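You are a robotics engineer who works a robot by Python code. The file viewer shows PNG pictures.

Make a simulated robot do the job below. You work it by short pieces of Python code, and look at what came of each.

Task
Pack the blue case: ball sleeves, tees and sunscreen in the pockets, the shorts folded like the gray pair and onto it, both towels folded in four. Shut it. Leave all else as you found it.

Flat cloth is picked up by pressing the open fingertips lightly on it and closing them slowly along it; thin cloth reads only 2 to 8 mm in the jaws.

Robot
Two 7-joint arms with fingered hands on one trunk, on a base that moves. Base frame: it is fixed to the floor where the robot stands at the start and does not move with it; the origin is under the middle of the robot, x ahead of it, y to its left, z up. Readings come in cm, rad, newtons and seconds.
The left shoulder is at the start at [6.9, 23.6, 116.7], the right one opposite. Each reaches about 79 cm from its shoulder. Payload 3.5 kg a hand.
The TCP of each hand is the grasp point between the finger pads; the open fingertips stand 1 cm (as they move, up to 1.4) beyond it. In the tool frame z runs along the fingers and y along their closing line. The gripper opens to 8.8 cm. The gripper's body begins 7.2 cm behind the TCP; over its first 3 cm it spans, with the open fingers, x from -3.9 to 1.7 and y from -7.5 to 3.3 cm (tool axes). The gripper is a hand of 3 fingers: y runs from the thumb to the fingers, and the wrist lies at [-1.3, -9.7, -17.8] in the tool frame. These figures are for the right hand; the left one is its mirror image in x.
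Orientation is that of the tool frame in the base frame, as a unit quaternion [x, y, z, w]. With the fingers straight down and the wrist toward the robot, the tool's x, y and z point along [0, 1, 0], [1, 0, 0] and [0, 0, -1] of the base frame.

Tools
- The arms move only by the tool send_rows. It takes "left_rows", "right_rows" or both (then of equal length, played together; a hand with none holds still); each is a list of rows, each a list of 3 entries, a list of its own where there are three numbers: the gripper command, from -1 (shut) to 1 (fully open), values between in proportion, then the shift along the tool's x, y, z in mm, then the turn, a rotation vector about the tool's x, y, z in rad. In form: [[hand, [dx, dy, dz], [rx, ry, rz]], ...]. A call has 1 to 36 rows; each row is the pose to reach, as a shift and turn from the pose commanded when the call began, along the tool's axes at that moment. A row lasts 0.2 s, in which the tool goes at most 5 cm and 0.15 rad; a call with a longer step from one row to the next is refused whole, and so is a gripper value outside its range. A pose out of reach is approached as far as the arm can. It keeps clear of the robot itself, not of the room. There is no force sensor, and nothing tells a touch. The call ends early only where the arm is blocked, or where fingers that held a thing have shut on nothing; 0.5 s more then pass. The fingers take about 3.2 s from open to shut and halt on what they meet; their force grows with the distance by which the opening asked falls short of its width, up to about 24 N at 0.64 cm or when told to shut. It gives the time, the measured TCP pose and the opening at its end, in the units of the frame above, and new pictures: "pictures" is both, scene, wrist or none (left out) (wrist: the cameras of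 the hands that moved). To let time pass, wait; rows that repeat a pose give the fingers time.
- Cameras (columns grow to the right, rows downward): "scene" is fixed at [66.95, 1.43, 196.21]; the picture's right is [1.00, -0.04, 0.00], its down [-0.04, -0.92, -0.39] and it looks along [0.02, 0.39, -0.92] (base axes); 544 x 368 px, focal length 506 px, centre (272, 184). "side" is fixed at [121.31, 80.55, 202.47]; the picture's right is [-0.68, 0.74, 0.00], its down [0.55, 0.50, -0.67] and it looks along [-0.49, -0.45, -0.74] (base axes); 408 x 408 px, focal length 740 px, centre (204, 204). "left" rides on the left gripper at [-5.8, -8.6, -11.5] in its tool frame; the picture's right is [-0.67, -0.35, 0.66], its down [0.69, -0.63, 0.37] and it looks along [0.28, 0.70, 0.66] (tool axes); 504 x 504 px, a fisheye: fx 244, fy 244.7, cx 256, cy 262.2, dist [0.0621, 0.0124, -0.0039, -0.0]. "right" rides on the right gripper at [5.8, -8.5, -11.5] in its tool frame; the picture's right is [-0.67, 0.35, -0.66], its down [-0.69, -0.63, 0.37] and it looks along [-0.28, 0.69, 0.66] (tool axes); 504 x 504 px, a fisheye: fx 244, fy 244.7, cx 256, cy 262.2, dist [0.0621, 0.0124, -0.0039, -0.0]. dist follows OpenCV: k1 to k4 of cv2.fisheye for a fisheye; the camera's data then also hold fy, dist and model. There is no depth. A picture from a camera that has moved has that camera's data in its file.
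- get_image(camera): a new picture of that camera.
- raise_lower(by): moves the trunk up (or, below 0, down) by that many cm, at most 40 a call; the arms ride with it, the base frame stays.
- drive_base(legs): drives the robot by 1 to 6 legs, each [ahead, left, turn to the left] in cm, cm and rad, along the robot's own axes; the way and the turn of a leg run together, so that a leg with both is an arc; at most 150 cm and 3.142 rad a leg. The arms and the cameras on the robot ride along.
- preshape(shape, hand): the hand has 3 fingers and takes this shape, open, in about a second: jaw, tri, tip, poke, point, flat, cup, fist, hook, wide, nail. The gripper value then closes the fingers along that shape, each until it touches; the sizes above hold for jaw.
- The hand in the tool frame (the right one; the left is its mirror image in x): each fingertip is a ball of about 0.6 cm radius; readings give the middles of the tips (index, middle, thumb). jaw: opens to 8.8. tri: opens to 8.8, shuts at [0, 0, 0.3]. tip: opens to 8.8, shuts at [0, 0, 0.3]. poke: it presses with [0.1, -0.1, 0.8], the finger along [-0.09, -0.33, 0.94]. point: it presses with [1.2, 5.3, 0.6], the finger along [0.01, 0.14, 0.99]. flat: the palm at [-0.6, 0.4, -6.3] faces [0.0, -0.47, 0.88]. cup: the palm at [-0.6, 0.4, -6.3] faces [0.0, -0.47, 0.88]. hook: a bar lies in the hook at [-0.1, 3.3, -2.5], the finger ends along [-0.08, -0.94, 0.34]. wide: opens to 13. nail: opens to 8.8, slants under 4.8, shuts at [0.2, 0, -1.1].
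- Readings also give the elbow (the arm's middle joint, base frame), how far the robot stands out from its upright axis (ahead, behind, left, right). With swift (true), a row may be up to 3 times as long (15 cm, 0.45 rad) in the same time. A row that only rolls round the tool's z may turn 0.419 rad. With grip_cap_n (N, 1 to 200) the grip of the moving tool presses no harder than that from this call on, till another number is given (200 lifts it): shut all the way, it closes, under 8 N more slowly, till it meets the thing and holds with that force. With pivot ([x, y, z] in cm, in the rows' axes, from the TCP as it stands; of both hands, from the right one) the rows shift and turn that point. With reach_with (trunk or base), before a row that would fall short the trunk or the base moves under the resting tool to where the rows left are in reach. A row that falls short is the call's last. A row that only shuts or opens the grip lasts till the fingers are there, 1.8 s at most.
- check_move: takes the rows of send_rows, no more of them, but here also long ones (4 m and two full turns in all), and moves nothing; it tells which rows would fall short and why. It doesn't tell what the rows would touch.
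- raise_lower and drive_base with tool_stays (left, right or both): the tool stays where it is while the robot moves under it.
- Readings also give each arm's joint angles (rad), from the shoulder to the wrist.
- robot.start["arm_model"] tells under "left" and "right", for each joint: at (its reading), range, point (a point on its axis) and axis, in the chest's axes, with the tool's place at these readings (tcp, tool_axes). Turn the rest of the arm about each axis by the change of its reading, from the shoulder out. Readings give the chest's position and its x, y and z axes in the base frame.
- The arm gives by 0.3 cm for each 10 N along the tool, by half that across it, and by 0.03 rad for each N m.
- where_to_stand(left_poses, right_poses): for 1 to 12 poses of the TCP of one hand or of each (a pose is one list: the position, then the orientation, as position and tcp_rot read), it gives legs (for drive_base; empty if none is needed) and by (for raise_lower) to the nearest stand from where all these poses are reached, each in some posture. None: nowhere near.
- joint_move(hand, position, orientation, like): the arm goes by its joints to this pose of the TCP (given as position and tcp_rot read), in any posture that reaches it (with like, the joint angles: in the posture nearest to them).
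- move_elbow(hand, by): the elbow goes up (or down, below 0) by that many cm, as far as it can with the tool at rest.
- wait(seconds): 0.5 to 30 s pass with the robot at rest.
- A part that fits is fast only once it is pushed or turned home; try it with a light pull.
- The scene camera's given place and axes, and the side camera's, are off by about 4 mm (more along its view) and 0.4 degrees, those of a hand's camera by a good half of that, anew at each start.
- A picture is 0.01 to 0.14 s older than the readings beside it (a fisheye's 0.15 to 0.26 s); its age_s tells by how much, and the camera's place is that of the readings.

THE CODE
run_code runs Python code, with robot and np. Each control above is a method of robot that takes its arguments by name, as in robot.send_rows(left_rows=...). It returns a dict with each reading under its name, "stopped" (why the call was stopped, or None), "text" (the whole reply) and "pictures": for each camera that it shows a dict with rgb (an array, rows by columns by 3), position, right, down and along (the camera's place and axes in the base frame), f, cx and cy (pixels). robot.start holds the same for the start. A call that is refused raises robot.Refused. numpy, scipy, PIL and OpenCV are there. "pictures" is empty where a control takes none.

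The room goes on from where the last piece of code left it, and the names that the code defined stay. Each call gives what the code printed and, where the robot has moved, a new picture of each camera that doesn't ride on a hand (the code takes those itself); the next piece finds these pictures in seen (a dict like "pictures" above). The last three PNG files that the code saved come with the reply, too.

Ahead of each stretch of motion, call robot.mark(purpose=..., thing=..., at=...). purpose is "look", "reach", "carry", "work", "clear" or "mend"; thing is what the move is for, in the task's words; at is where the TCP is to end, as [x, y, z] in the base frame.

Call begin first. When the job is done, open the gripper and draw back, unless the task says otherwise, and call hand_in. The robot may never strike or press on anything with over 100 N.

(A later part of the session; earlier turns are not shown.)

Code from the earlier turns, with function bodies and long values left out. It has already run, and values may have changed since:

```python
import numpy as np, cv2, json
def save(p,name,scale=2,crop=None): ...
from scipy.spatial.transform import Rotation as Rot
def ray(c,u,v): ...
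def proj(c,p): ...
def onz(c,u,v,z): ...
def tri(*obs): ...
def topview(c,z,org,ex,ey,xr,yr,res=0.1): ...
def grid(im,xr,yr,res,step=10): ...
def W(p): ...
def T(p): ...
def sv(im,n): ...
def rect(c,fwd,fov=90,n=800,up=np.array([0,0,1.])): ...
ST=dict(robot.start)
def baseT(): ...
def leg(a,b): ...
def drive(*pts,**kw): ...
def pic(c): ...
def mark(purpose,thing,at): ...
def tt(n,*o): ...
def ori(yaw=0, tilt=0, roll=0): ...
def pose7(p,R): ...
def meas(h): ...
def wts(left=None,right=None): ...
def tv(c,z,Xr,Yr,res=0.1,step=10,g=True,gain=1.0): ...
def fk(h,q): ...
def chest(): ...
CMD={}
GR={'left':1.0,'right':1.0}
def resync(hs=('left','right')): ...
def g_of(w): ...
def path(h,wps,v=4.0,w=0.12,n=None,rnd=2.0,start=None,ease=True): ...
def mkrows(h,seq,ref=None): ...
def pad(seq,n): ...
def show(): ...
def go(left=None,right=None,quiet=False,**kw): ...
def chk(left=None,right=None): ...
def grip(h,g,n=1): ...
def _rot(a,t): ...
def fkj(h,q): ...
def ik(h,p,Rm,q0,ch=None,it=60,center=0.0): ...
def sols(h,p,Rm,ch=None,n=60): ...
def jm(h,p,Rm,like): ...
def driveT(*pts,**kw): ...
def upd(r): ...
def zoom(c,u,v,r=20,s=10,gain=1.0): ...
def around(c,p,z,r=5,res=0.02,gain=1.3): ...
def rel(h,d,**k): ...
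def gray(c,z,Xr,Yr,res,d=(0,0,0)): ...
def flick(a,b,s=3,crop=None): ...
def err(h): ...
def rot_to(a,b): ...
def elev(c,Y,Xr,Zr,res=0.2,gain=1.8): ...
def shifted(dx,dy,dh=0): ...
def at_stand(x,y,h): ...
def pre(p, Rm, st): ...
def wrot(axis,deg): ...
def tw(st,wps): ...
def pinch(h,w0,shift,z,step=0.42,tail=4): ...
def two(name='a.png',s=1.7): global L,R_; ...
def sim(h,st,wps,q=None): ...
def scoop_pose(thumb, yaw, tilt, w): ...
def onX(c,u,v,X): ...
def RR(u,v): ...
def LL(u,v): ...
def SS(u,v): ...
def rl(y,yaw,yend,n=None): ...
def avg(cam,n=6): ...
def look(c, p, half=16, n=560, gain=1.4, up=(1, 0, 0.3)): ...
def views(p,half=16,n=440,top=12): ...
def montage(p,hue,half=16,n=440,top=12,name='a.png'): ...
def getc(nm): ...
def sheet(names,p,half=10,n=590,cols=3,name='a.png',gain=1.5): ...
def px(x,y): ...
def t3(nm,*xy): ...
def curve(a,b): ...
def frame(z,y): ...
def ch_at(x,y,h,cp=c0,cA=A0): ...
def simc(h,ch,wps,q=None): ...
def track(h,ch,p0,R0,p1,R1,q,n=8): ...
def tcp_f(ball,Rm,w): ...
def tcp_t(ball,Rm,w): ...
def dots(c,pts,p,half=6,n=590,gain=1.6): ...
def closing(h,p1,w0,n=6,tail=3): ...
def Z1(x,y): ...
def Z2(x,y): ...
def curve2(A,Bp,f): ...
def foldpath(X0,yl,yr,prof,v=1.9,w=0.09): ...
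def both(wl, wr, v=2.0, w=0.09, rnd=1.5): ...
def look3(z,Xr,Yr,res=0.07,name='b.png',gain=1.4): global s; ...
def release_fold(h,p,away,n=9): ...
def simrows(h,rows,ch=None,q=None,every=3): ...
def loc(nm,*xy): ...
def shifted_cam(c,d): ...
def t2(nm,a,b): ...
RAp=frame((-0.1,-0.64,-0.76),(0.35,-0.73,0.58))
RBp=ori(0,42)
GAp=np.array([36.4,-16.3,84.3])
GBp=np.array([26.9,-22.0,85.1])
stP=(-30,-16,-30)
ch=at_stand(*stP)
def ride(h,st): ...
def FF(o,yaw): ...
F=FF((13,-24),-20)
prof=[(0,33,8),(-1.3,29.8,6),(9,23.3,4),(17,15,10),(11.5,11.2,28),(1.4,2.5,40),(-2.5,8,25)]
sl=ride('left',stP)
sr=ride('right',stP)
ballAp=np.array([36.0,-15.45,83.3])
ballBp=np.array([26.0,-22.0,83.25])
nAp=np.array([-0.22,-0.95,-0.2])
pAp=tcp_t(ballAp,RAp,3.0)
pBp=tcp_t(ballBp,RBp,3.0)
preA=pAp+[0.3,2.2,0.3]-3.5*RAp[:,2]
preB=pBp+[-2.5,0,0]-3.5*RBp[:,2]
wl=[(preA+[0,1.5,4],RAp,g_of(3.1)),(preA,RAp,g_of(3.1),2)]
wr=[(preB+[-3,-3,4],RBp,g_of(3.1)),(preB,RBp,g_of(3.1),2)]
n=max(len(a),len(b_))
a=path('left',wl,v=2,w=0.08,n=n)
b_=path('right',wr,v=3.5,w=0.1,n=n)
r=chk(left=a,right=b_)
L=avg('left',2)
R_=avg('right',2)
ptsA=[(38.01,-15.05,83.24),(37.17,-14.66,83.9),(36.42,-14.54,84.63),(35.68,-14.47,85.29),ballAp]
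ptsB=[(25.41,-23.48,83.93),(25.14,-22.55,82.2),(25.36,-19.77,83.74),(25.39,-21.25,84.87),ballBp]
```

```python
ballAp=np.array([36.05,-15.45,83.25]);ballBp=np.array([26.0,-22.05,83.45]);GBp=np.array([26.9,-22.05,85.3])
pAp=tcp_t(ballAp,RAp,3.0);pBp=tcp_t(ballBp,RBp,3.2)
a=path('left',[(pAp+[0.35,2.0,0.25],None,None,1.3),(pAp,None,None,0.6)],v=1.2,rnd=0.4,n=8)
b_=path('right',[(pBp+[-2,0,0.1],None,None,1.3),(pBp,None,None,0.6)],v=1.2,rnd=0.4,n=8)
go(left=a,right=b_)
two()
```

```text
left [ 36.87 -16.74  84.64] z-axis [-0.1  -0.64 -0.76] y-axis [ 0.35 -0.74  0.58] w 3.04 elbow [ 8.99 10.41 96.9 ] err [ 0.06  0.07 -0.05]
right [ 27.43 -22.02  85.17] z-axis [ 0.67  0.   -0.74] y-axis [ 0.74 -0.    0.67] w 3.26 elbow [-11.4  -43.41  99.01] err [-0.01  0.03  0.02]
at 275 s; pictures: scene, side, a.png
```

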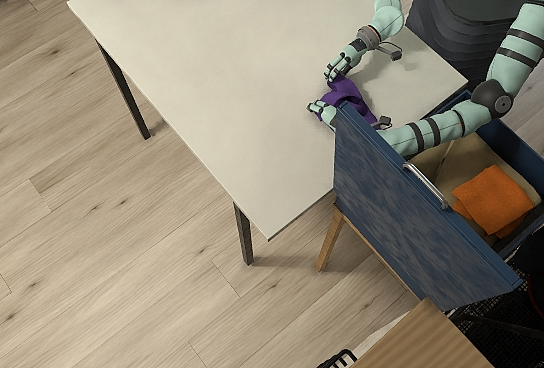

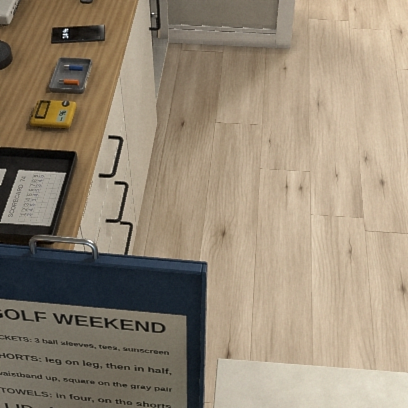

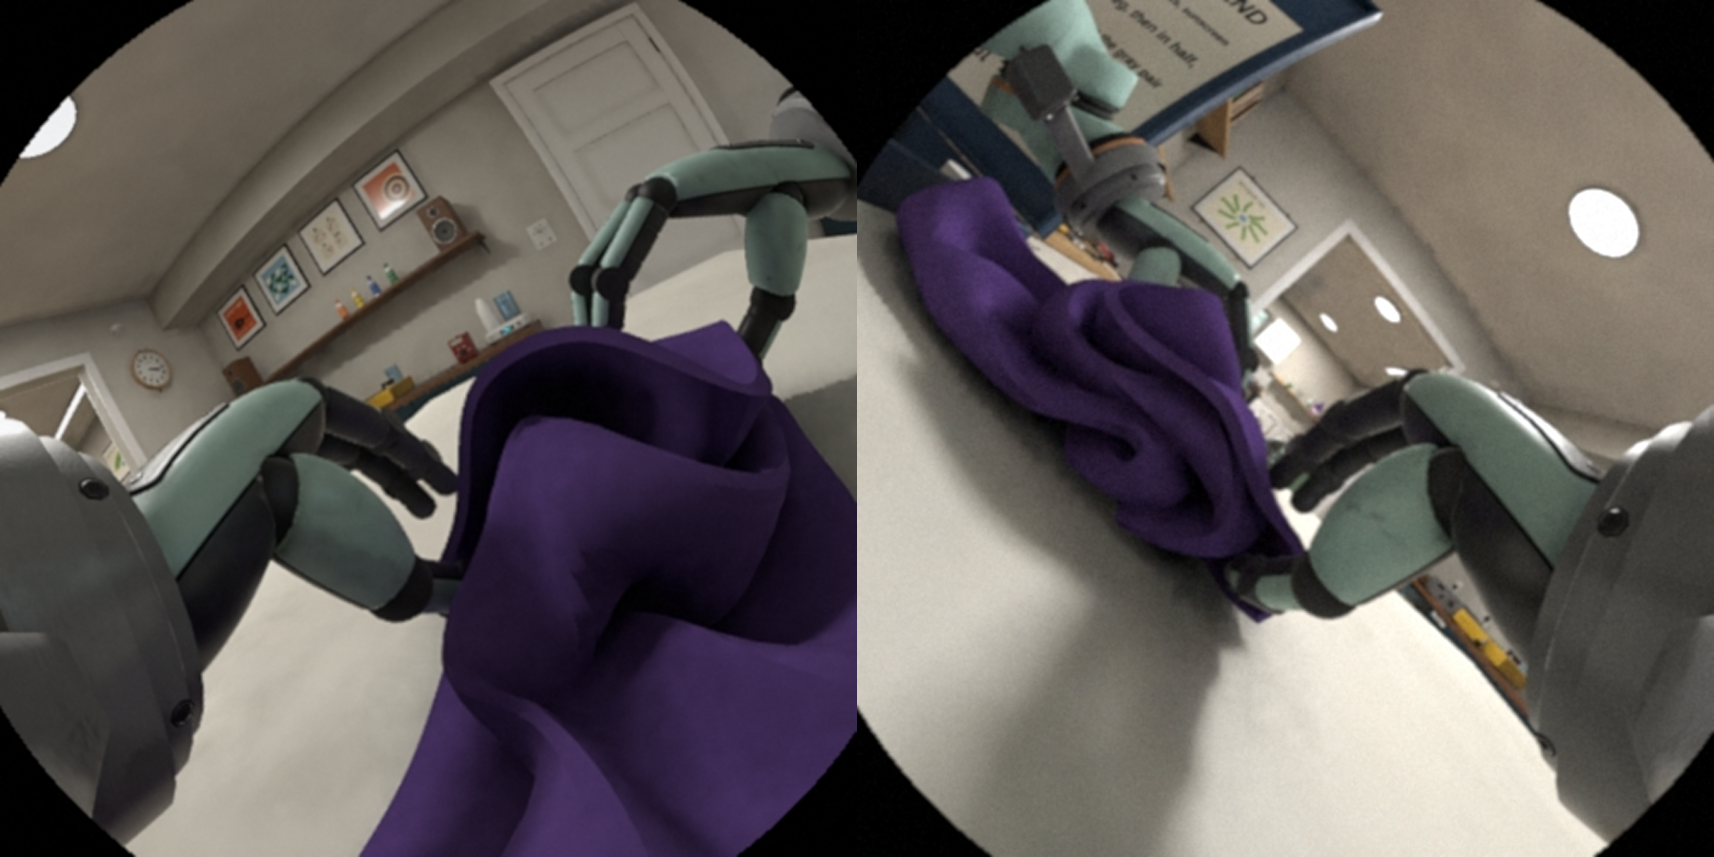

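```python
go(left=closing('left',GAp+0.2*nAp-0.3*RAp[:,2],3.0,n=6,tail=2),right=closing('right',GBp-0.3*RBp[:,2],3.2,n=6,tail=2))
two()
F=FF((19,-28),-20)
wl=[((34.5,-15.5,93),ori(-80,32)),((28,-16.5,105),ori(-45,22)),F(1,11,34,14)]
wr=[((24.5,-25,93.5),ori(-5,35)),((19.5,-33,105),ori(-15,24)),F(1,-11,34,14)]
a,b_=both(wl,wr,v=2.6,w=0.1,rnd=3)
print([round(float(np.linalg.norm(x[1]-y[1])),1) for x,y in zip(a,b_)])
r=chk(left=a,right=b_)
```

```text
left [ 36.41 -16.22  84.43] z-axis [-0.1  -0.64 -0.76] y-axis [ 0.35 -0.74  0.58] w 0.0 elbow [ 8.56 10.99 96.6 ] err [ 0.02  0.07 -0.06]
right [ 26.7  -22.02  85.55] z-axis [ 0.67  0.   -0.74] y-axis [ 0.74 -0.    0.67] w 0.0 elbow [-10.18 -44.46 101.  ] err [-0.    0.03  0.03]
[11.7, 12.3, 13.1, 13.8, 14.4, 15.1, 15.8, 16.6, 17.4, 18.2, 18.9, 19.6, 20.3, 21.0, 21.7, 22.0]
every row is in reach
left fingertips at the last pose, as now bent (base frame): [[92.1, 77.1, 115.4], [92.7, 75.7, 115.4], [93.5, 77.0, 115.2]]
right fingertips at the last pose, as now bent (base frame): [[86.1, 97.1, 115.5], [85.8, 98.7, 115.5], [86.9, 98.0, 115.3]]
at 277 s; pictures: scene, side, a.png
```

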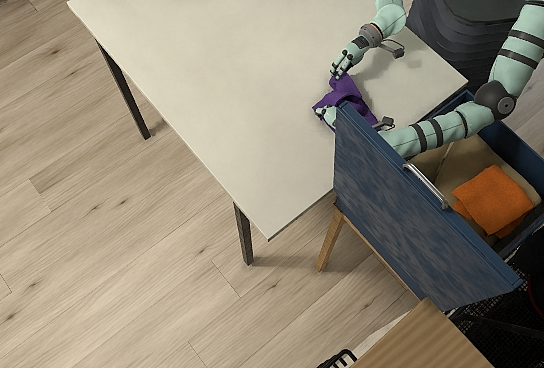

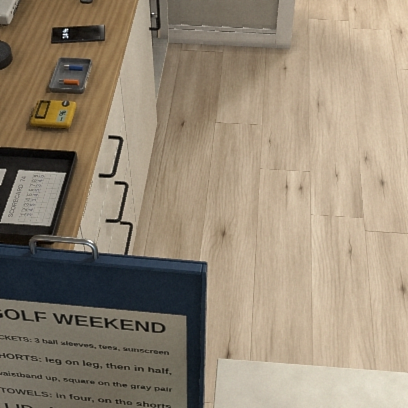

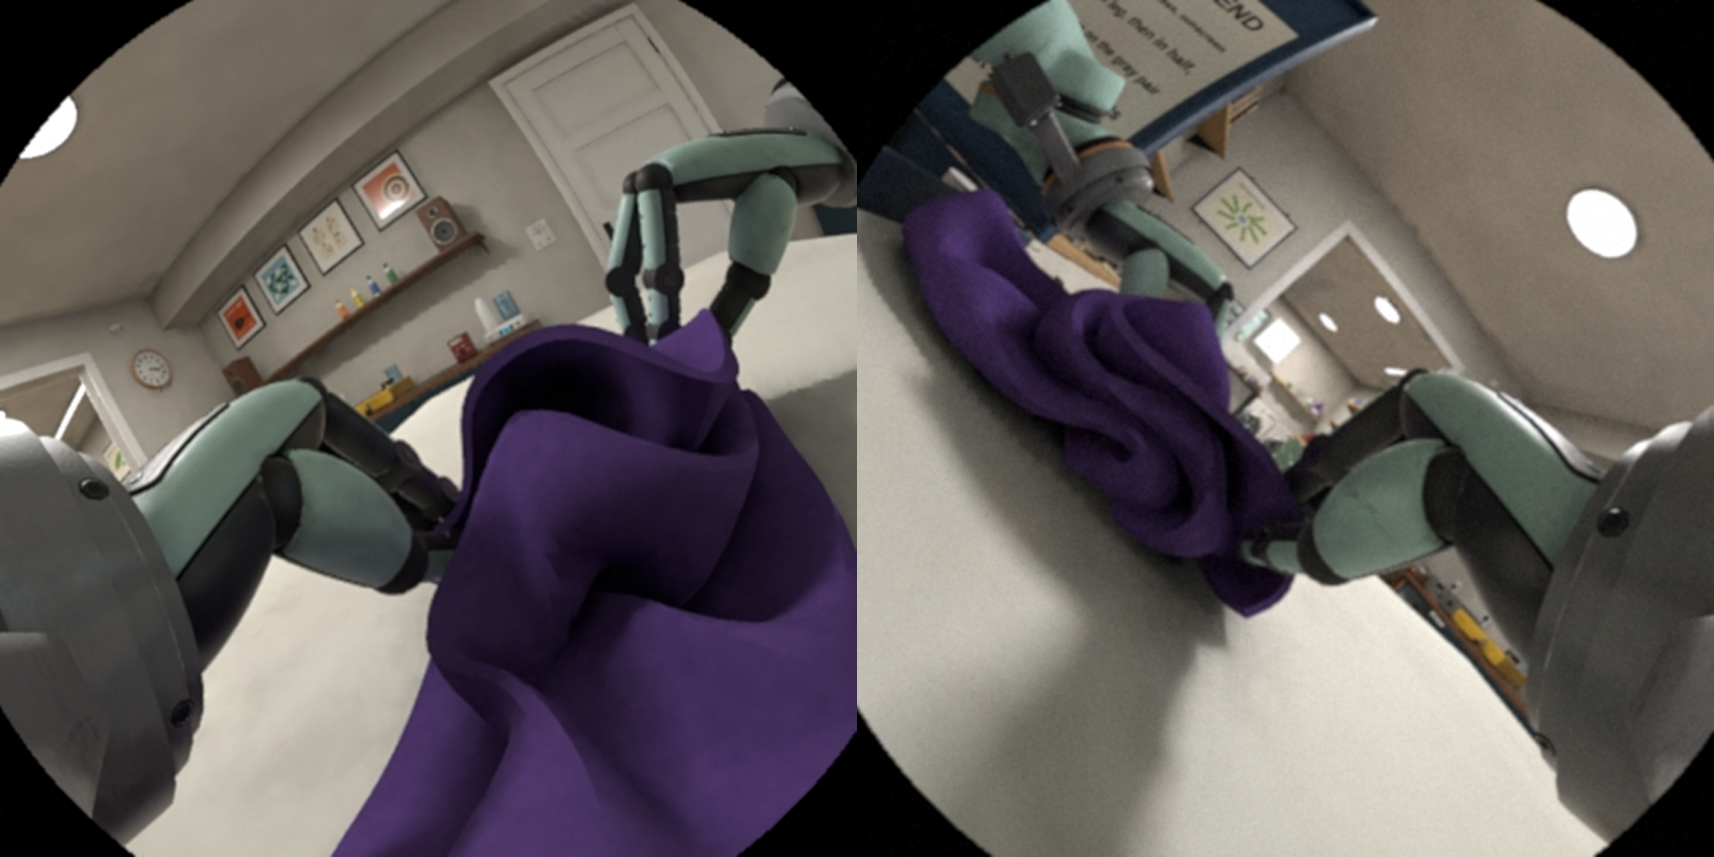

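```python
L=avg('left',2);R_=avg('right',2);s=pic('scene')
sv(np.hstack([zoom(L,262,305,45,9,2.3),zoom(R_,250,315,45,9,2.3)]),'a.png')
sv(zoom(s,335,95,35,12,1.5),'b.png')
print(ST['left_fingertips'] if 'left_fingertips' in ST else [(k,ST[k]) for k in ST if 'tip' in k]);print([(k,ST[k]) for k in ST if 'open' in k or 'grip' in k or 'width' in k])
```

```text
[[-0.48, 0.26, 0.44], [0.85, 0.1, 0.41], [-0.07, -1.12, 0.4]]
[('left_width', 0.0), ('right_width', 0.0)]
at 277 s; pictures: a.png, b.png
```

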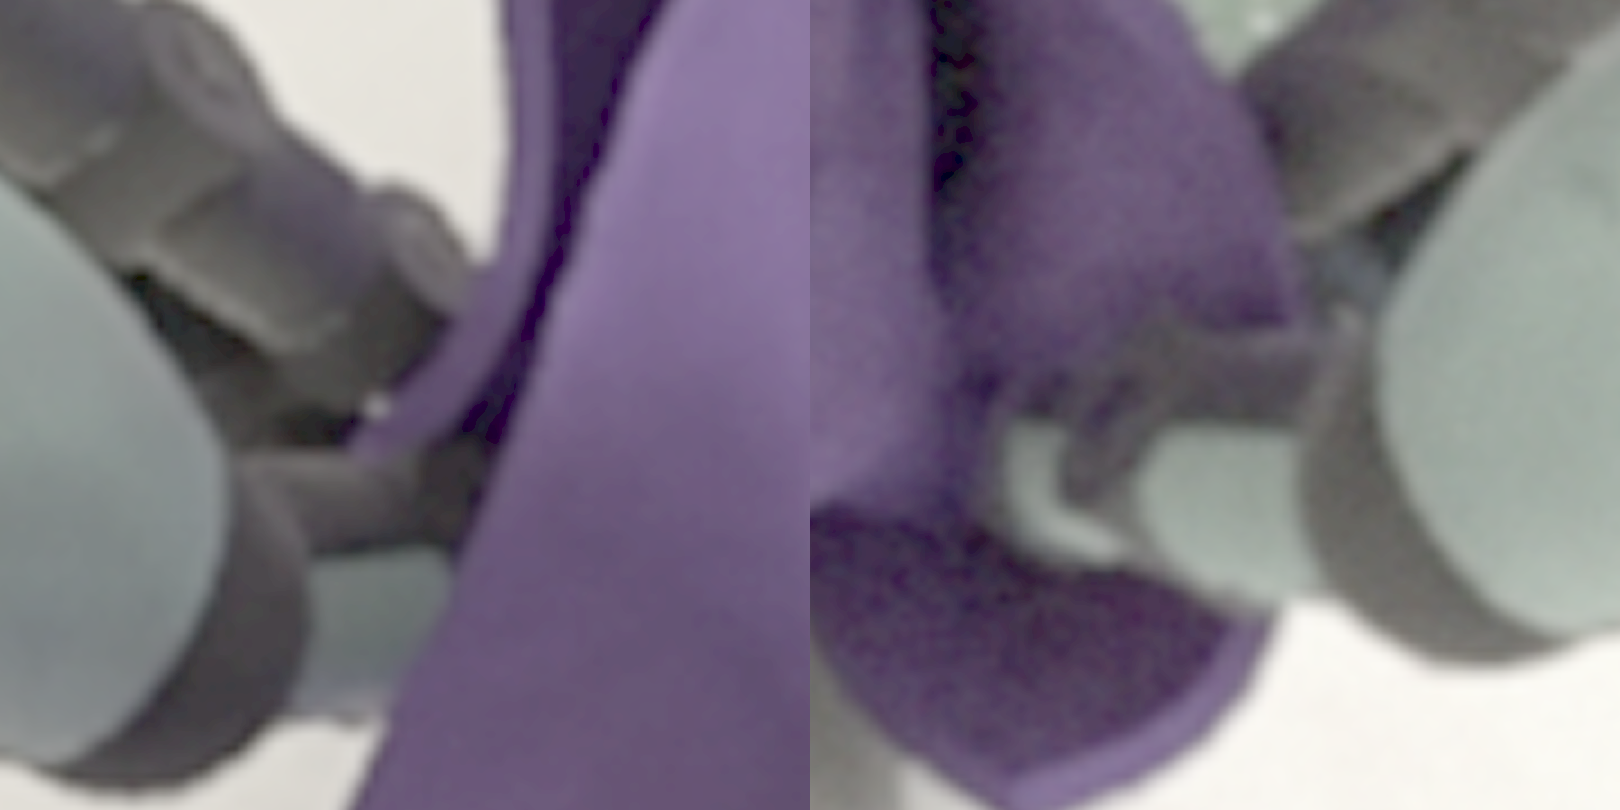

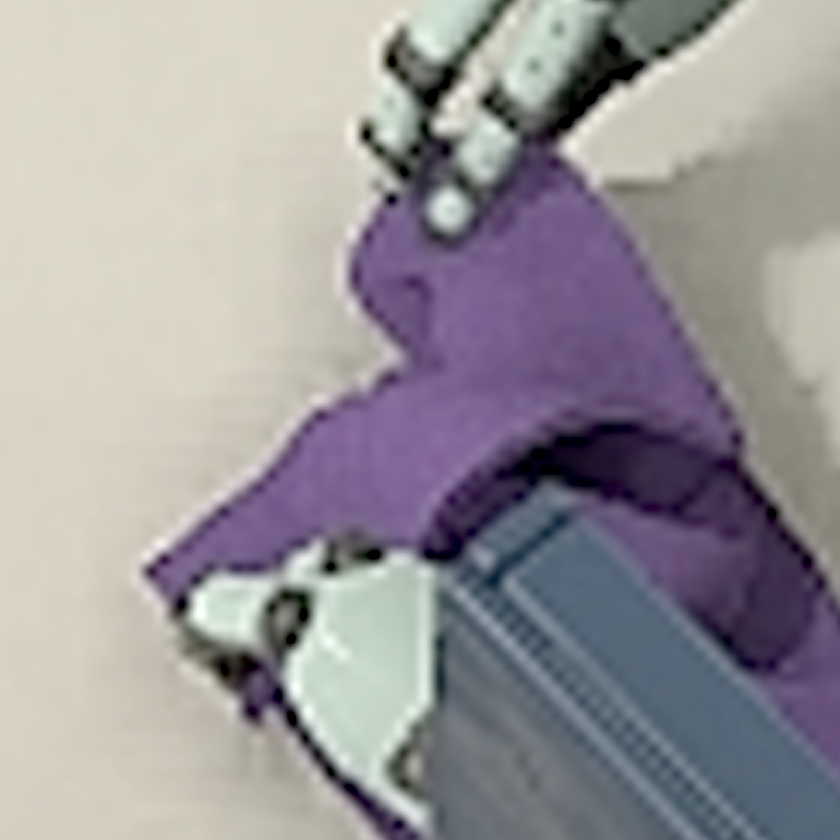

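```python
mark('work','purple towel',F(1,11,34,14)[0])
go(left=a[:6],right=b_[:6]);two()
```

```text
left [ 32.5  -15.79  96.76] z-axis [ 0.17 -0.45 -0.88] y-axis [ 0.32 -0.82  0.48] w 0.0 elbow [  7.09  20.64 103.8 ] err [ 0.06  0.03 -0.06]
right [ 22.9  -27.59  97.12] z-axis [ 0.52 -0.07 -0.85] y-axis [ 0.84 -0.12  0.52] w 0.0 elbow [-10.12 -50.66 104.  ] err [-0.01 -0.04 -0.04]
at 279 s; pictures: scene, side, a.png
```

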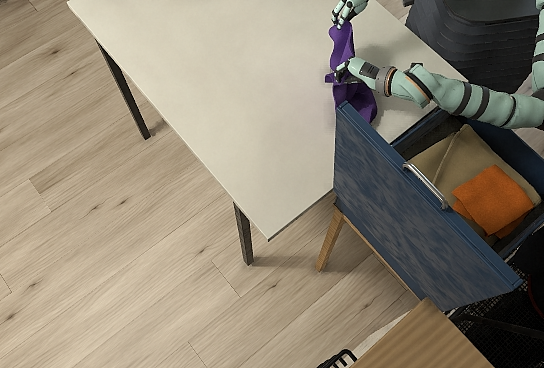

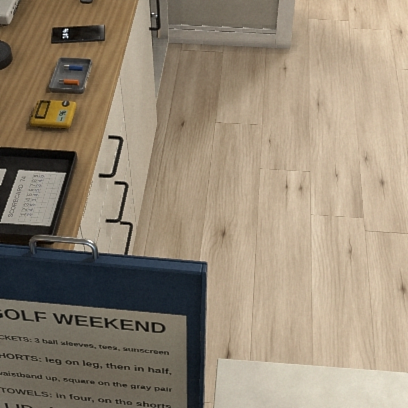

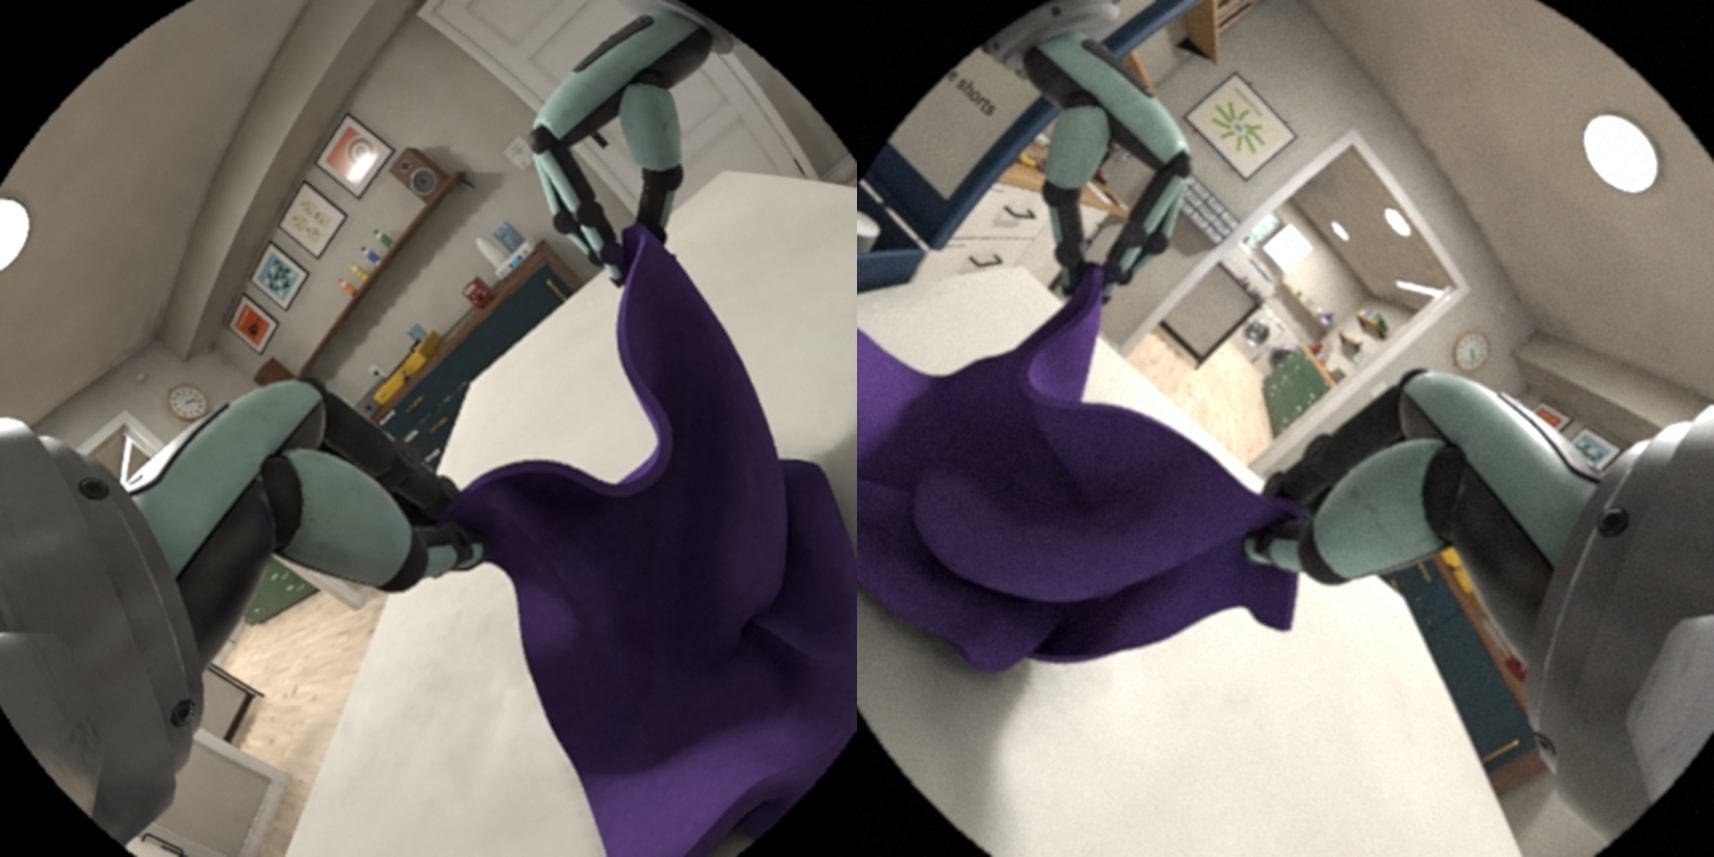

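```python
go(left=a[6:],right=b_[6:]);two()
print(ST['left_joint angles'],ST['right_joint angles'])
s=pic('scene');P41=dict(L=L,R=R_,S=s)
sv(np.hstack([tv(L,86,(5,35),(-48,-8),0.05,5,gain=1.8),tv(R_,86,(5,35),(-48,-8),0.05,5,gain=1.8)]),'b.png')
```

```text
left [ 23.64 -17.97 115.79] z-axis [ 0.23 -0.08 -0.97] y-axis [ 0.91 -0.34  0.24] w 0.0 elbow [ 14.1   14.82 121.3 ] err [-0.06  0.03 -0.01]
right [ 16.19 -38.75 115.8 ] z-axis [ 0.23 -0.08 -0.97] y-axis [ 0.91 -0.33  0.24] w 0.0 elbow [ -8.92 -54.21 112.6 ] err [ 0.01 -0.07  0.  ]
[1.307, 1.428, -0.574, 2.288, 1.808, -2.046, 1.934] [1.492, 0.295, -0.586, 1.806, 1.525, -2.536, 1.969]
at 287 s; pictures: scene, side, a.png, b.png
```

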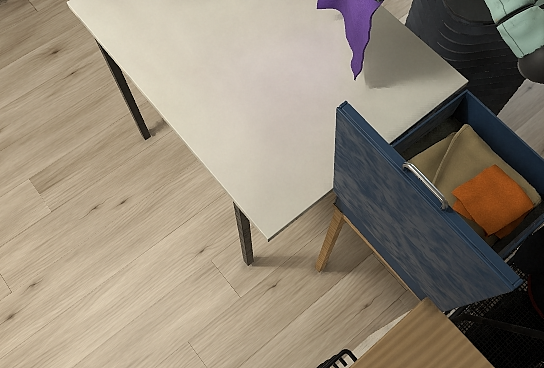

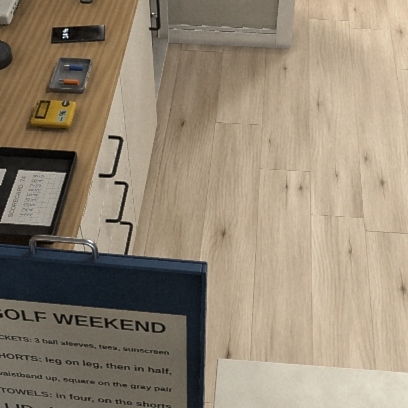

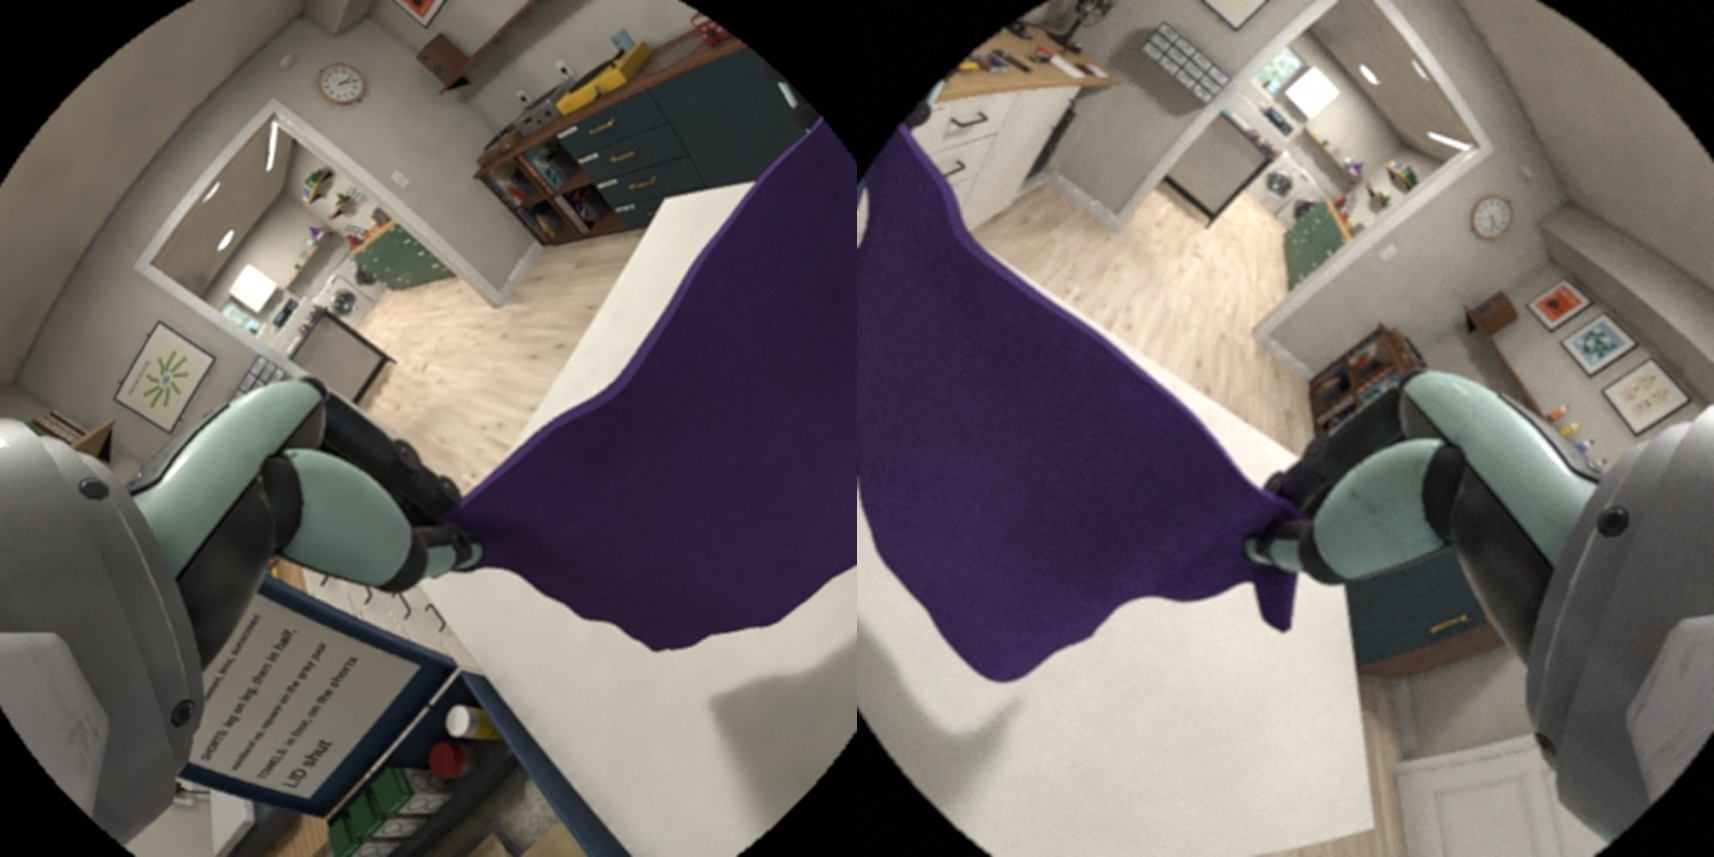

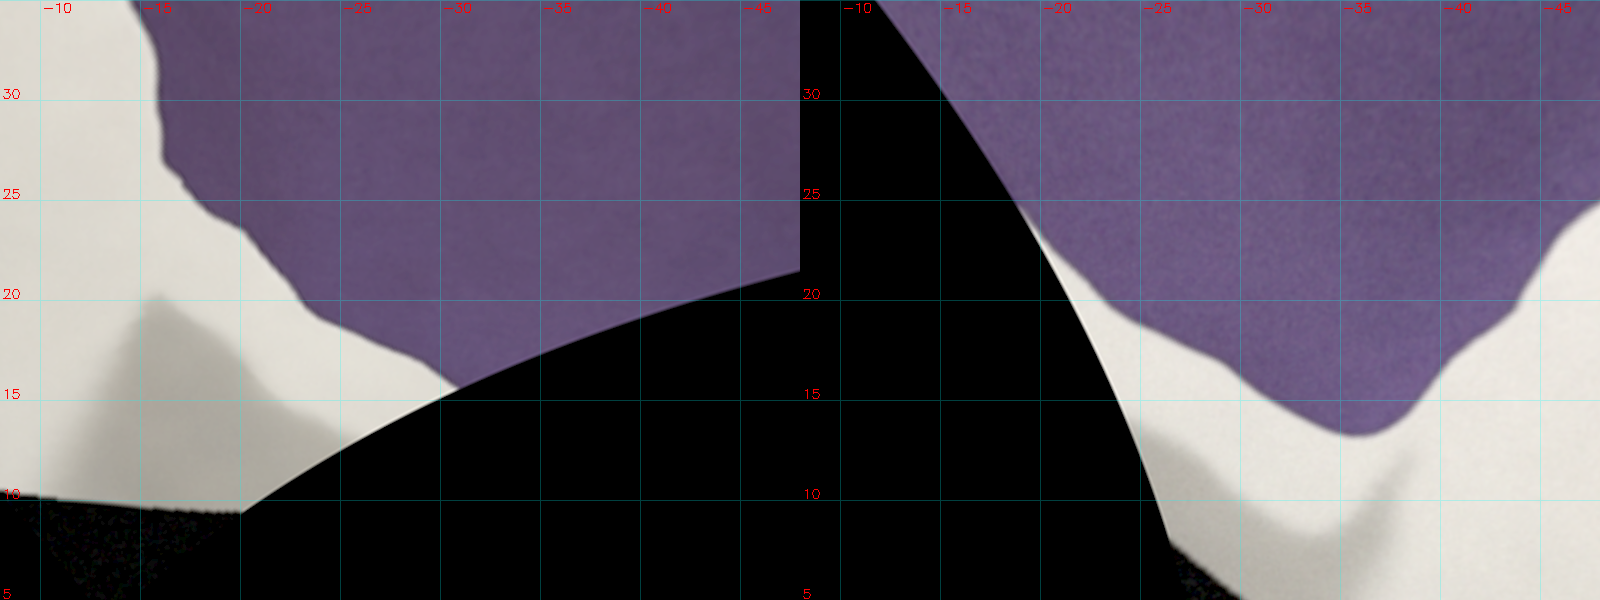

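```python
EL=[(442,522),(480,487),(520,452),(560,422),(600,398),(625,375),(655,330),(690,275),(725,225),(770,170),(820,120)]
ER=[(903,128),(930,160),(950,200),(965,238),(1000,268),(1050,302),(1110,345),(1170,398),(1215,445),(1260,488),(1297,508)]
def curve3(EL,ER):
    Bp=np.array(ER,float);t=np.linspace(0,len(Bp)-1,200)
    Bs=[RR(np.interp(x,range(len(Bp)),Bp[:,0]),np.interp(x,range(len(Bp)),Bp[:,1])) for x in t]
    for o in EL:
        rs=[tri(LL(*o),q) for q in Bs];es=np.array([r[1][0] for r in rs])
        idx=[i for i in range(1,len(es)-1) if es[i]<=es[i-1] and es[i]<=es[i+1] and es[i]<0.25]
        print(o,[T(rs[i][0]).tolist() for i in idx])
curve3(EL,ER)
tt('sag',LL(610,392),RR(968,242))
tt('bottom left',LL(660,650),(s,355,80))
for z in (85,87,89): print(T(onz(s,317,7,z)))
sv(zoom(s,350,40,45,9,1.6),'a.png')
```

```text
8499787969992], [13.16787891355808, -26.051533814904282, 121.87295676278593], [13.175041070159903, -26.076333648499908, 121.86089682796711], [13.182206946553803, -26.10115991983512, 121.84881763703265], [13.189376780953598, -26.126013505280525, 121.8367187497829], [13.196550811970345, -26.150895284305573, 121.82459972396146], [13.203729278647671, -26.175806139614295, 121.81246011518678], [13.210912420496252, -26.200746957282245, 121.80029947688335], [13.21810047752918, -26.225718626893862, 121.78811736021275], [13.225293690297041, -26.250722041681016, 121.77591331400325], [13.232492299923237, -26.27575809866241, 121.76368688467974], [13.23969654813932, -26.3008276987841, 121.75143761619235], [13.246906677320633, -26.32593174706106, 121.73916504994486], [13.254122930522056, -26.351071152719634, 121.72686872472234], [13.268574784817263, -26.40145969500929, 121.70220293895875], [13.275623639028176, -26.426704754370164, 121.68952646371683], [13.280984511404725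, -26.45193210104742, 121.67406712689038], [13.286334457580965, -26.477192986265763, 121.65857712302876], [13.297001537092237, -26.527818599089716, 121.6275033704884], [13.3076247754345, -26.57858805116333, 121.59630172082446], [13.318204015701108, -26.629507809493127, 121.56496869235704], [13.323477072197278, -26.655026077157487, 121.54925182409904], [13.333989897810332, -26.706183442846143, 121.51771520788402], [13.344458083886876, -26.7575073290003, 121.48603852658995], [13.35488126999907, -26.80900424303678, 121.45421831418763], [13.3600758585515, -26.834819622858994, 121.43825330226551], [13.370430732934919, -26.8865883107795, 121.40621130743781], [13.380457307525237, -26.937896718884662, 121.37419192733259], [13.387880796349542, -26.983520767552935, 121.34361430965964], [13.395224977830981, -27.029284203515733, 121.31292327768666], [13.402488270684344, -27.075190510968017, 121.28211745153939], [13.413227902749632, -27.144325380693093, 121.23569059483357], [13.420281566903233, -27.190603847215666, 121.20459212526184], [13.427248213528326, -27.23703705625483, 121.17337449789332], [13.43412591279752, -27.28362829735388, 121.14203661238604], [13.44427125756704, -27.353818540436023, 121.09480207014275], [13.452882899685445, -27.402915037425622, 121.06388943006124], [13.462755608255874, -27.433505241781468, 121.05044371008272], [13.472657665150697, -27.464200249599326, 121.03694785598032], [13.482589615981123, -27.495001818576046, 121.02340106117995], [13.492552012517478, -27.525911727589857, 121.00980250911712], [13.512570381485588, -27.58806379009624, 120.98244681562609], [13.522627489615177, -27.61930961171187, 120.96868798904713], [13.532717315161403, -27.650671110644332, 120.95487403442444], [13.542840442997115, -27.682150179240452, 120.94100408173199], [13.552997465100624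, -27.713748734132377, 120.9270772495125], [13.563188980725236, -27.745468716795898, 120.91309264461842], [13.573415596573511, -27.777312094121946, 120.8990493619464], [13.5939765940652, -27.841377030918398, 120.87078308144349], [13.604312227977314, -27.873602656571155, 120.8565582111547], [13.61468546702622, -27.90595981048852, 120.84227091759753], [13.625096957905912, -27.93845059567498, 120.82792023169299], [13.635547355887928, -27.97107714426555, 120.8135051706808], [13.646037325024938, -28.003841618196997, 120.79902473780781], [13.673940934007778, -28.08415128562383, 120.76645820857696], [13.705054729321528, -28.171563890774248, 120.73206674858771], [13.736498409503673, -28.26002937803374, 120.69727918861386], [13.752348140622676, -28.30466987871223, 120.67973199199908], [13.784312009563376, -28.394793104581886, 120.64432069644964], [13.816640279560847, -28.48607611375005, 120.60847300339991], [13.849347634497658, -28.578564606502077, 120.57217172988628], [13.882449303111205, -28.672306110932066, 120.53539903233757], [13.915961090311187, -28.767350090102877, 120.49813636858418], [13.932875883083678, -28.815376521916118, 120.4793153040633], [13.967033824838015, -28.912471471448853, 120.44128129648588], [14.006816741417138, -29.02760065477815, 120.39522882650498], [14.049001056426054, -29.150423462244312, 120.34583096612825], [14.091926434040218, -29.27561086559382, 120.29549644029782], [14.157786795717687, -29.468087901270653, 120.21813534434072], [14.202733880695117, -29.599722844400283, 120.1652486426467], [14.248563014461926, -29.734170292803935, 120.1112495375285], [14.295319755294557, -29.871575763035086, 120.05608108557112], [14.367300445646404, -30.083570792480415, 119.97100281629304], [14.4165936606531, -30.22906852563876, 119.91263869852925], [14.441751047654881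, -30.306982826985823, 119.87930698724311], [14.467293583325954, -30.3885187924285, 119.84308252284353], [14.51940375939437, -30.55500015942933, 119.76907068594716], [14.545992907386346, -30.64001633324962, 119.73125104742658], [14.572953127695191, -30.726265644574692, 119.692866370635], [14.62803455894584, -30.902620966406218, 119.61433018783175], [14.656180852338382, -30.992809575436738, 119.57414102043529], [14.713751150948918, -31.177427922695713, 119.4918205711031], [14.743203432846345, -31.271950826275024, 119.44964680867018], [14.773120308621912, -31.368014927550856, 119.40676754417215], [14.834411185265365, -31.564975517375142, 119.31879730597355], [14.865818575311259, -31.665982085194106, 119.27365614048816], [14.930246289571295, -31.873341353936134, 119.18092785540615], [14.963304625927215, -31.97981943083505, 119.13328357210483], [14.996952730230724, -32.088251486639116, 119.08474558035441], [15.052087986801746, -32.27441847468116, 118.9964961722625], [15.079054790934157, -32.3664594296584, 118.95232035469557], [15.106437716931406, -32.459956982048965, 118.90742627985874], [15.134249363347786, -32.55495518231664, 118.86179232971912], [15.162502823279121, -32.65149981694048, 118.81539603492077], [15.191211708960624, -32.74963849501424, 118.76821403238566], [15.220390177837144, -32.84942074004956, 118.72022202037003], [15.250052960210272, -32.95089808735083, 118.67139471079552], [15.280215388574293, -33.05412418736158, 118.62170577866037], [15.310893428762165, -33.15915491541164, 118.57112780832085], [15.373863575245998, -33.37486558844914, 118.46718929117915], [15.40619108826959, -33.48566949549242, 118.41376792789467], [15.439105103801735, -33.598526227034675, 118.35933576016654], [15.472625294776282, -33.71350468809023, 118.30385898672428], [15.506772200557979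, -33.830676830589425, 118.24730231339738], [15.541567275139899, -33.95011782349106, 118.1896288698928], [15.577032938579288, -34.0719062343699, 118.13080012096565], [15.613192631926415, -34.1961242233886, 118.07077577154053], [15.649645440717164, -34.31876665398097, 118.01288103671482], [15.686700784358376, -34.44280369668498, 117.95467007044941], [15.724485794500277, -34.56932119181044, 117.89527467190544], [15.763026152572218, -34.69840625011114, 117.8346533122204], [15.802348738581008, -34.83015004945757, 117.77276252362634], [15.842481701930263, -34.96464807517144, 117.7095567848891], [15.883454537317695, -35.102000377595644, 117.64498839853209], [15.925298166139736, -35.24231184835921, 117.57900735914855], [15.968045023875755, -35.385692516939145, 117.5115612120394], [16.011729153971128, -35.532257869282475, 117.44259490133562], [16.05638630878959, -35.68212919042606, 117.37205060668225], [16.102054058264958, -35.83543393325102, 117.29986756746473], [16.148771906944795, -35.99230611572656, 117.22598189345662], [16.196581420193812, -36.15288674924668, 117.15032636064615], [16.245526360403247, -36.3173243009352, 117.07283019087247], [16.295652834144697, -36.4857751931043, 116.99341881375298], [16.347009451308367, -36.6584043433989, 116.91201360921825], [16.3996474973798, -36.8353857495442, 116.82853162878753], [16.45362112013922, -37.016903123056565, 116.74288529350687], [16.50898753221014, -37.20315057676444, 116.6549820662402]]
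sag [ 20.86 -24.62 115.4 ] [0.05, 0.05]
bottom left [ 26.07 -16.99  87.82] [0.38, 0.38]
[ 16.19 -42.94  85.  ]
[ 17.51 -41.7   87.  ]
[ 18.84 -40.45  89.  ]
at 287 s; pictures: a.png
```

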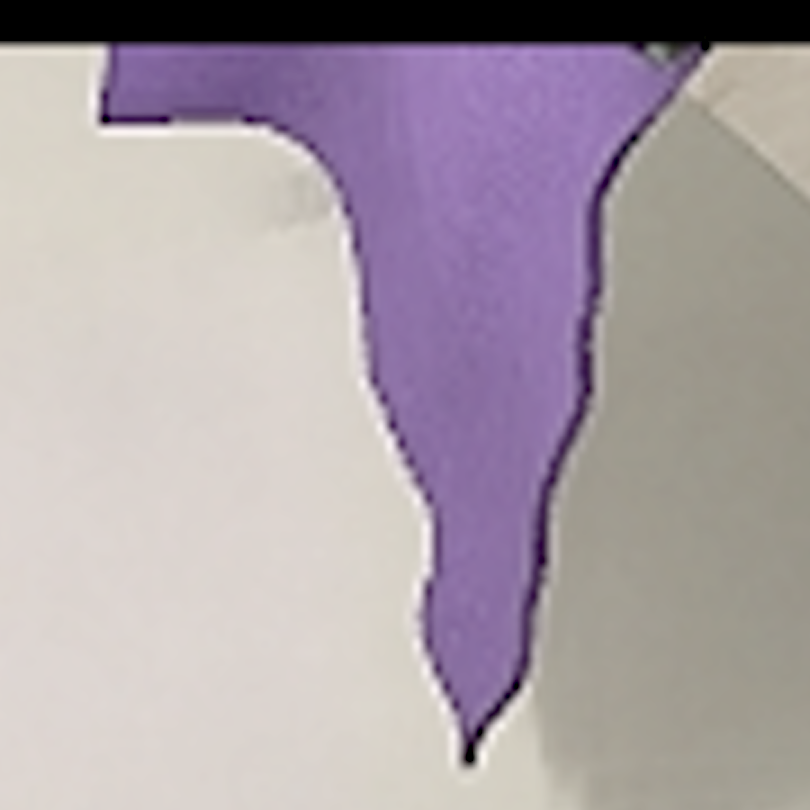

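```python
def FR(x,y,z,t,dy=0): 
    p,Rm=F(x,y,z,t);return p,ori(-20+dy,t)
a,b_=both([FR(-1.5,11.4,32.4,8,6)],[FR(-1.5,-11.4,32.4,8,-18)],v=1.0,w=0.06)
r=chk(left=a,right=b_)
if 'every row' in r['text']:
    go(left=a,right=b_);two();s=pic('scene')
    sv(np.hstack([tv(L,85,(5,35),(-48,-8),0.05,5,gain=1.8),tv(R_,85,(5,35),(-48,-8),0.05,5,gain=1.8)]),'b.png')
```

```text
every row is in reach
left fingertips at the last pose, as now bent (base frame): [[94.7, 77.4, 113.8], [95.3, 76.1, 113.8], [96.0, 77.4, 113.7]]
right fingertips at the last pose, as now bent (base frame): [[88.2, 98.3, 113.9], [88.5, 99.9, 113.9], [89.2, 98.9, 113.8]]
left [ 21.54 -16.76 114.16] z-axis [ 0.14 -0.03 -0.99] y-axis [ 0.96 -0.24  0.14] w 0.0 elbow [ 13.9   14.72 122.8 ] err [ 0.05  0.01 -0.04]
right [ 13.65 -38.3  114.18] z-axis [ 0.11 -0.08 -0.99] y-axis [ 0.78 -0.61  0.14] w 0.0 elbow [-10.35 -56.26 123.4 ] err [-0.04 -0.1  -0.02]
at 294 s; pictures: scene, side, a.png, b.png
```

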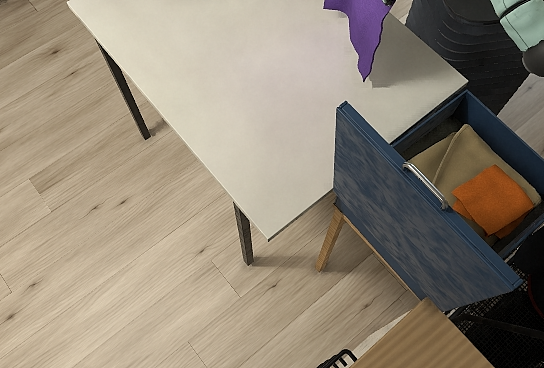

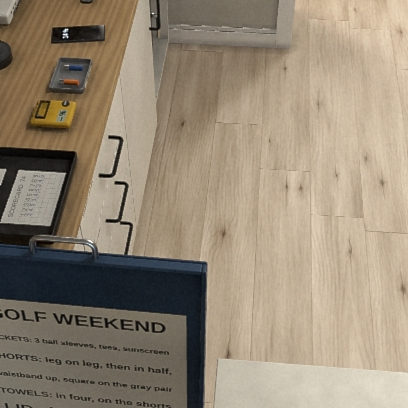

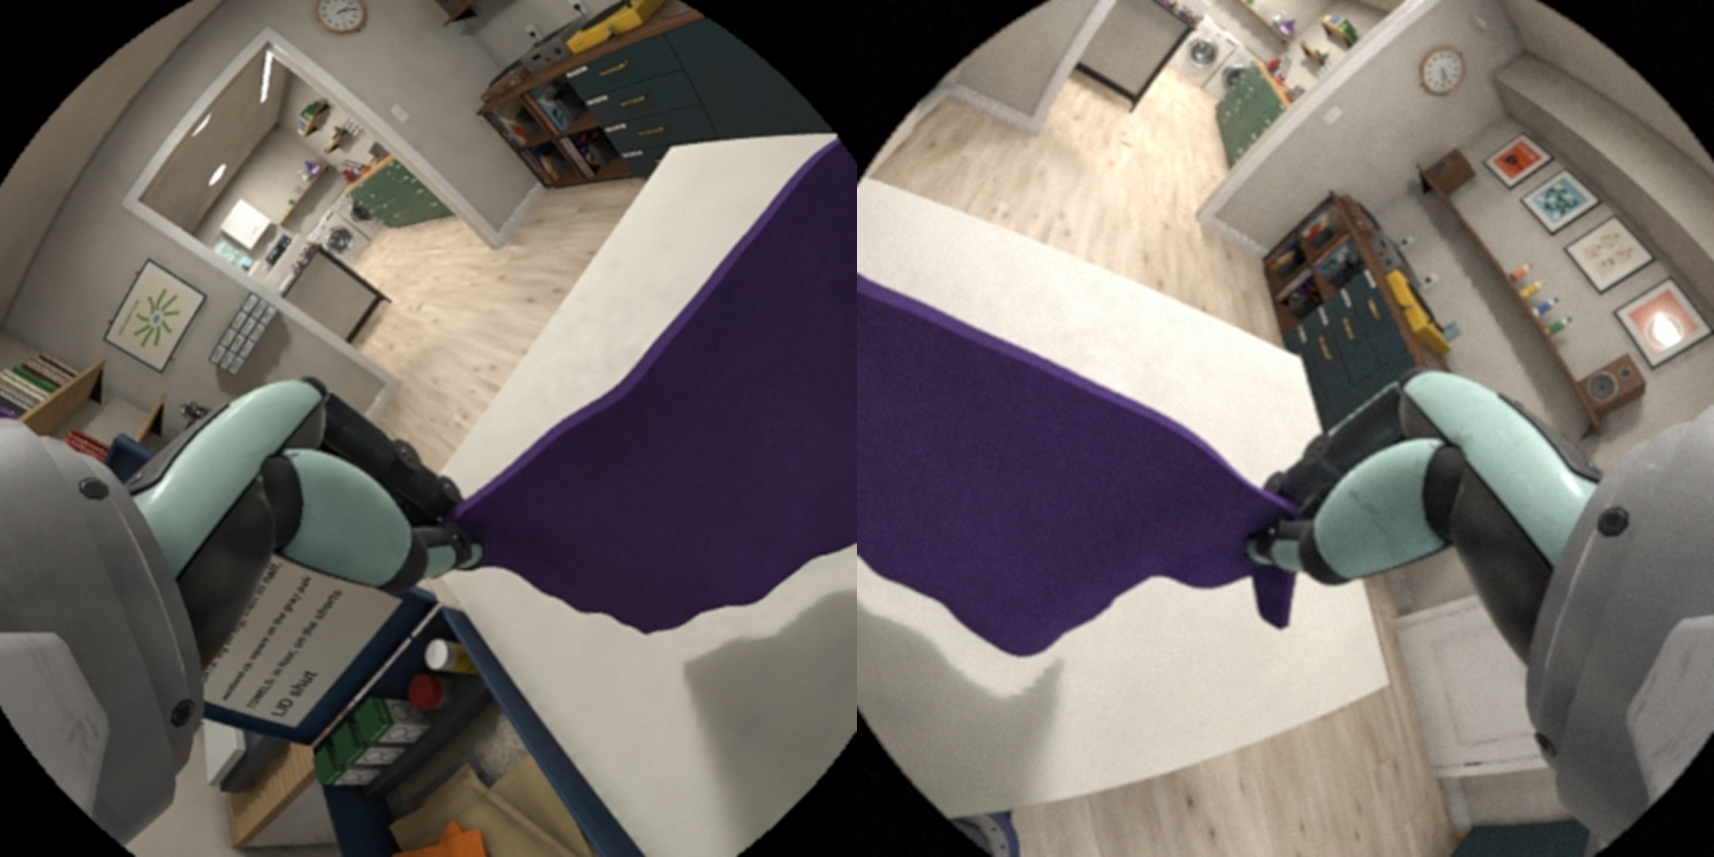

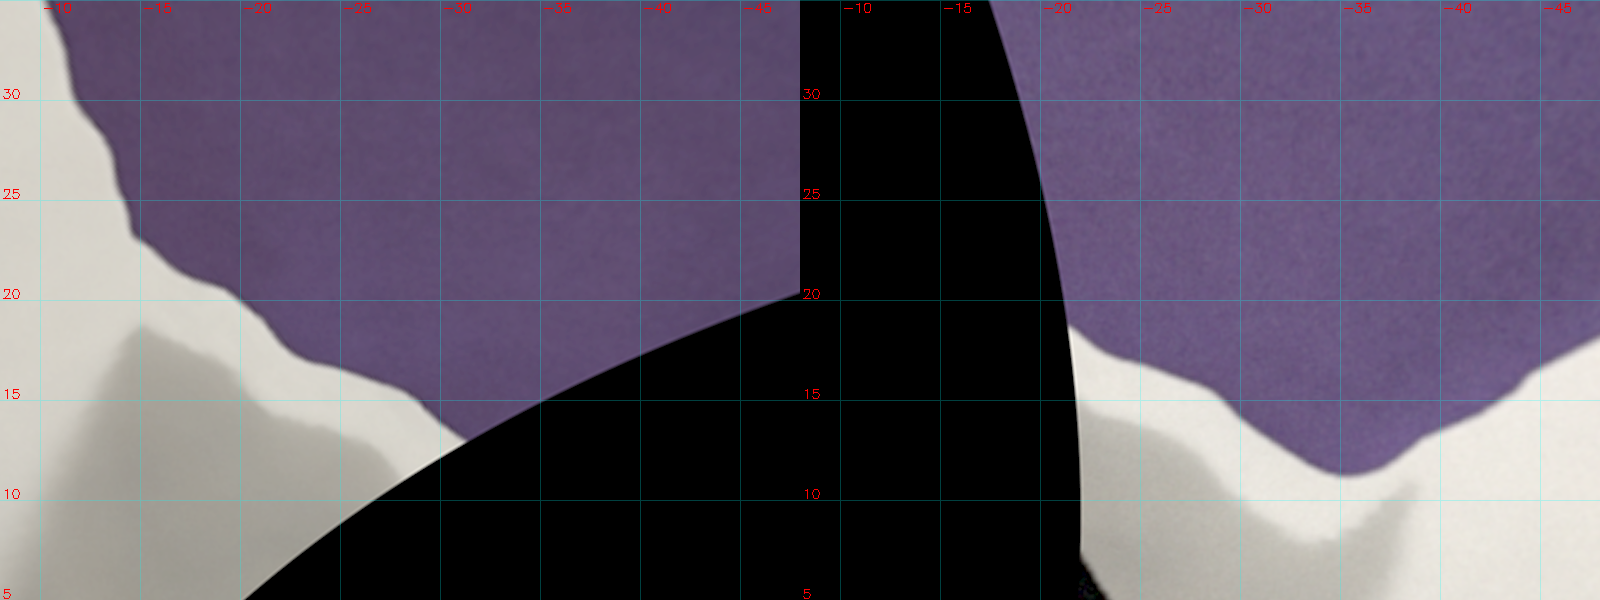

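```python
prof1=[(-1.2,29.4,6,4,-14),(0.8,27.8,5,2,-10),(5.5,26.2,4,0,-5),(10.8,22,4,0,0),(15.2,17.7,6,0,0),(18,14.5,10,0,0)]
wl=[FR(x,11.4,z,t,dl) for x,z,t,dl,dr in prof1];wr=[FR(x,-11.4,z,t,dr) for x,z,t,dl,dr in prof1]
mark('work','purple towel',wl[-1][0])
a,b_=both(wl,wr,v=1.8)
r=chk(left=a,right=b_)
if 'every row' in r['text']:
    go(left=a,right=b_);two();look3(82,(8,46),(-52,-10))
```

```text
every row is in reach
left fingertips at the last pose, as now bent (base frame): [[76.1, 71.7, 95.9], [76.6, 70.3, 96.0], [77.4, 71.5, 95.8]]
right fingertips at the last pose, as now bent (base frame): [[69.9, 92.5, 96.0], [69.6, 94.0, 96.0], [70.5, 93.4, 95.9]]
left [ 39.83 -23.38  96.2 ] z-axis [ 0.16 -0.06 -0.99] y-axis [ 0.92 -0.34  0.17] w 0.0 elbow [ 15.9    7.93 107.9 ] err [ 0.02  0.07 -0.1 ]
right [ 32.03 -44.9   96.34] z-axis [ 0.16 -0.06 -0.99] y-axis [ 0.92 -0.34  0.17] w 0.0 elbow [ -7.9  -50.71 110.7 ] err [ 0.01 -0.03  0.04]
at 300 s; pictures: scene, side, a.png, b.png
```

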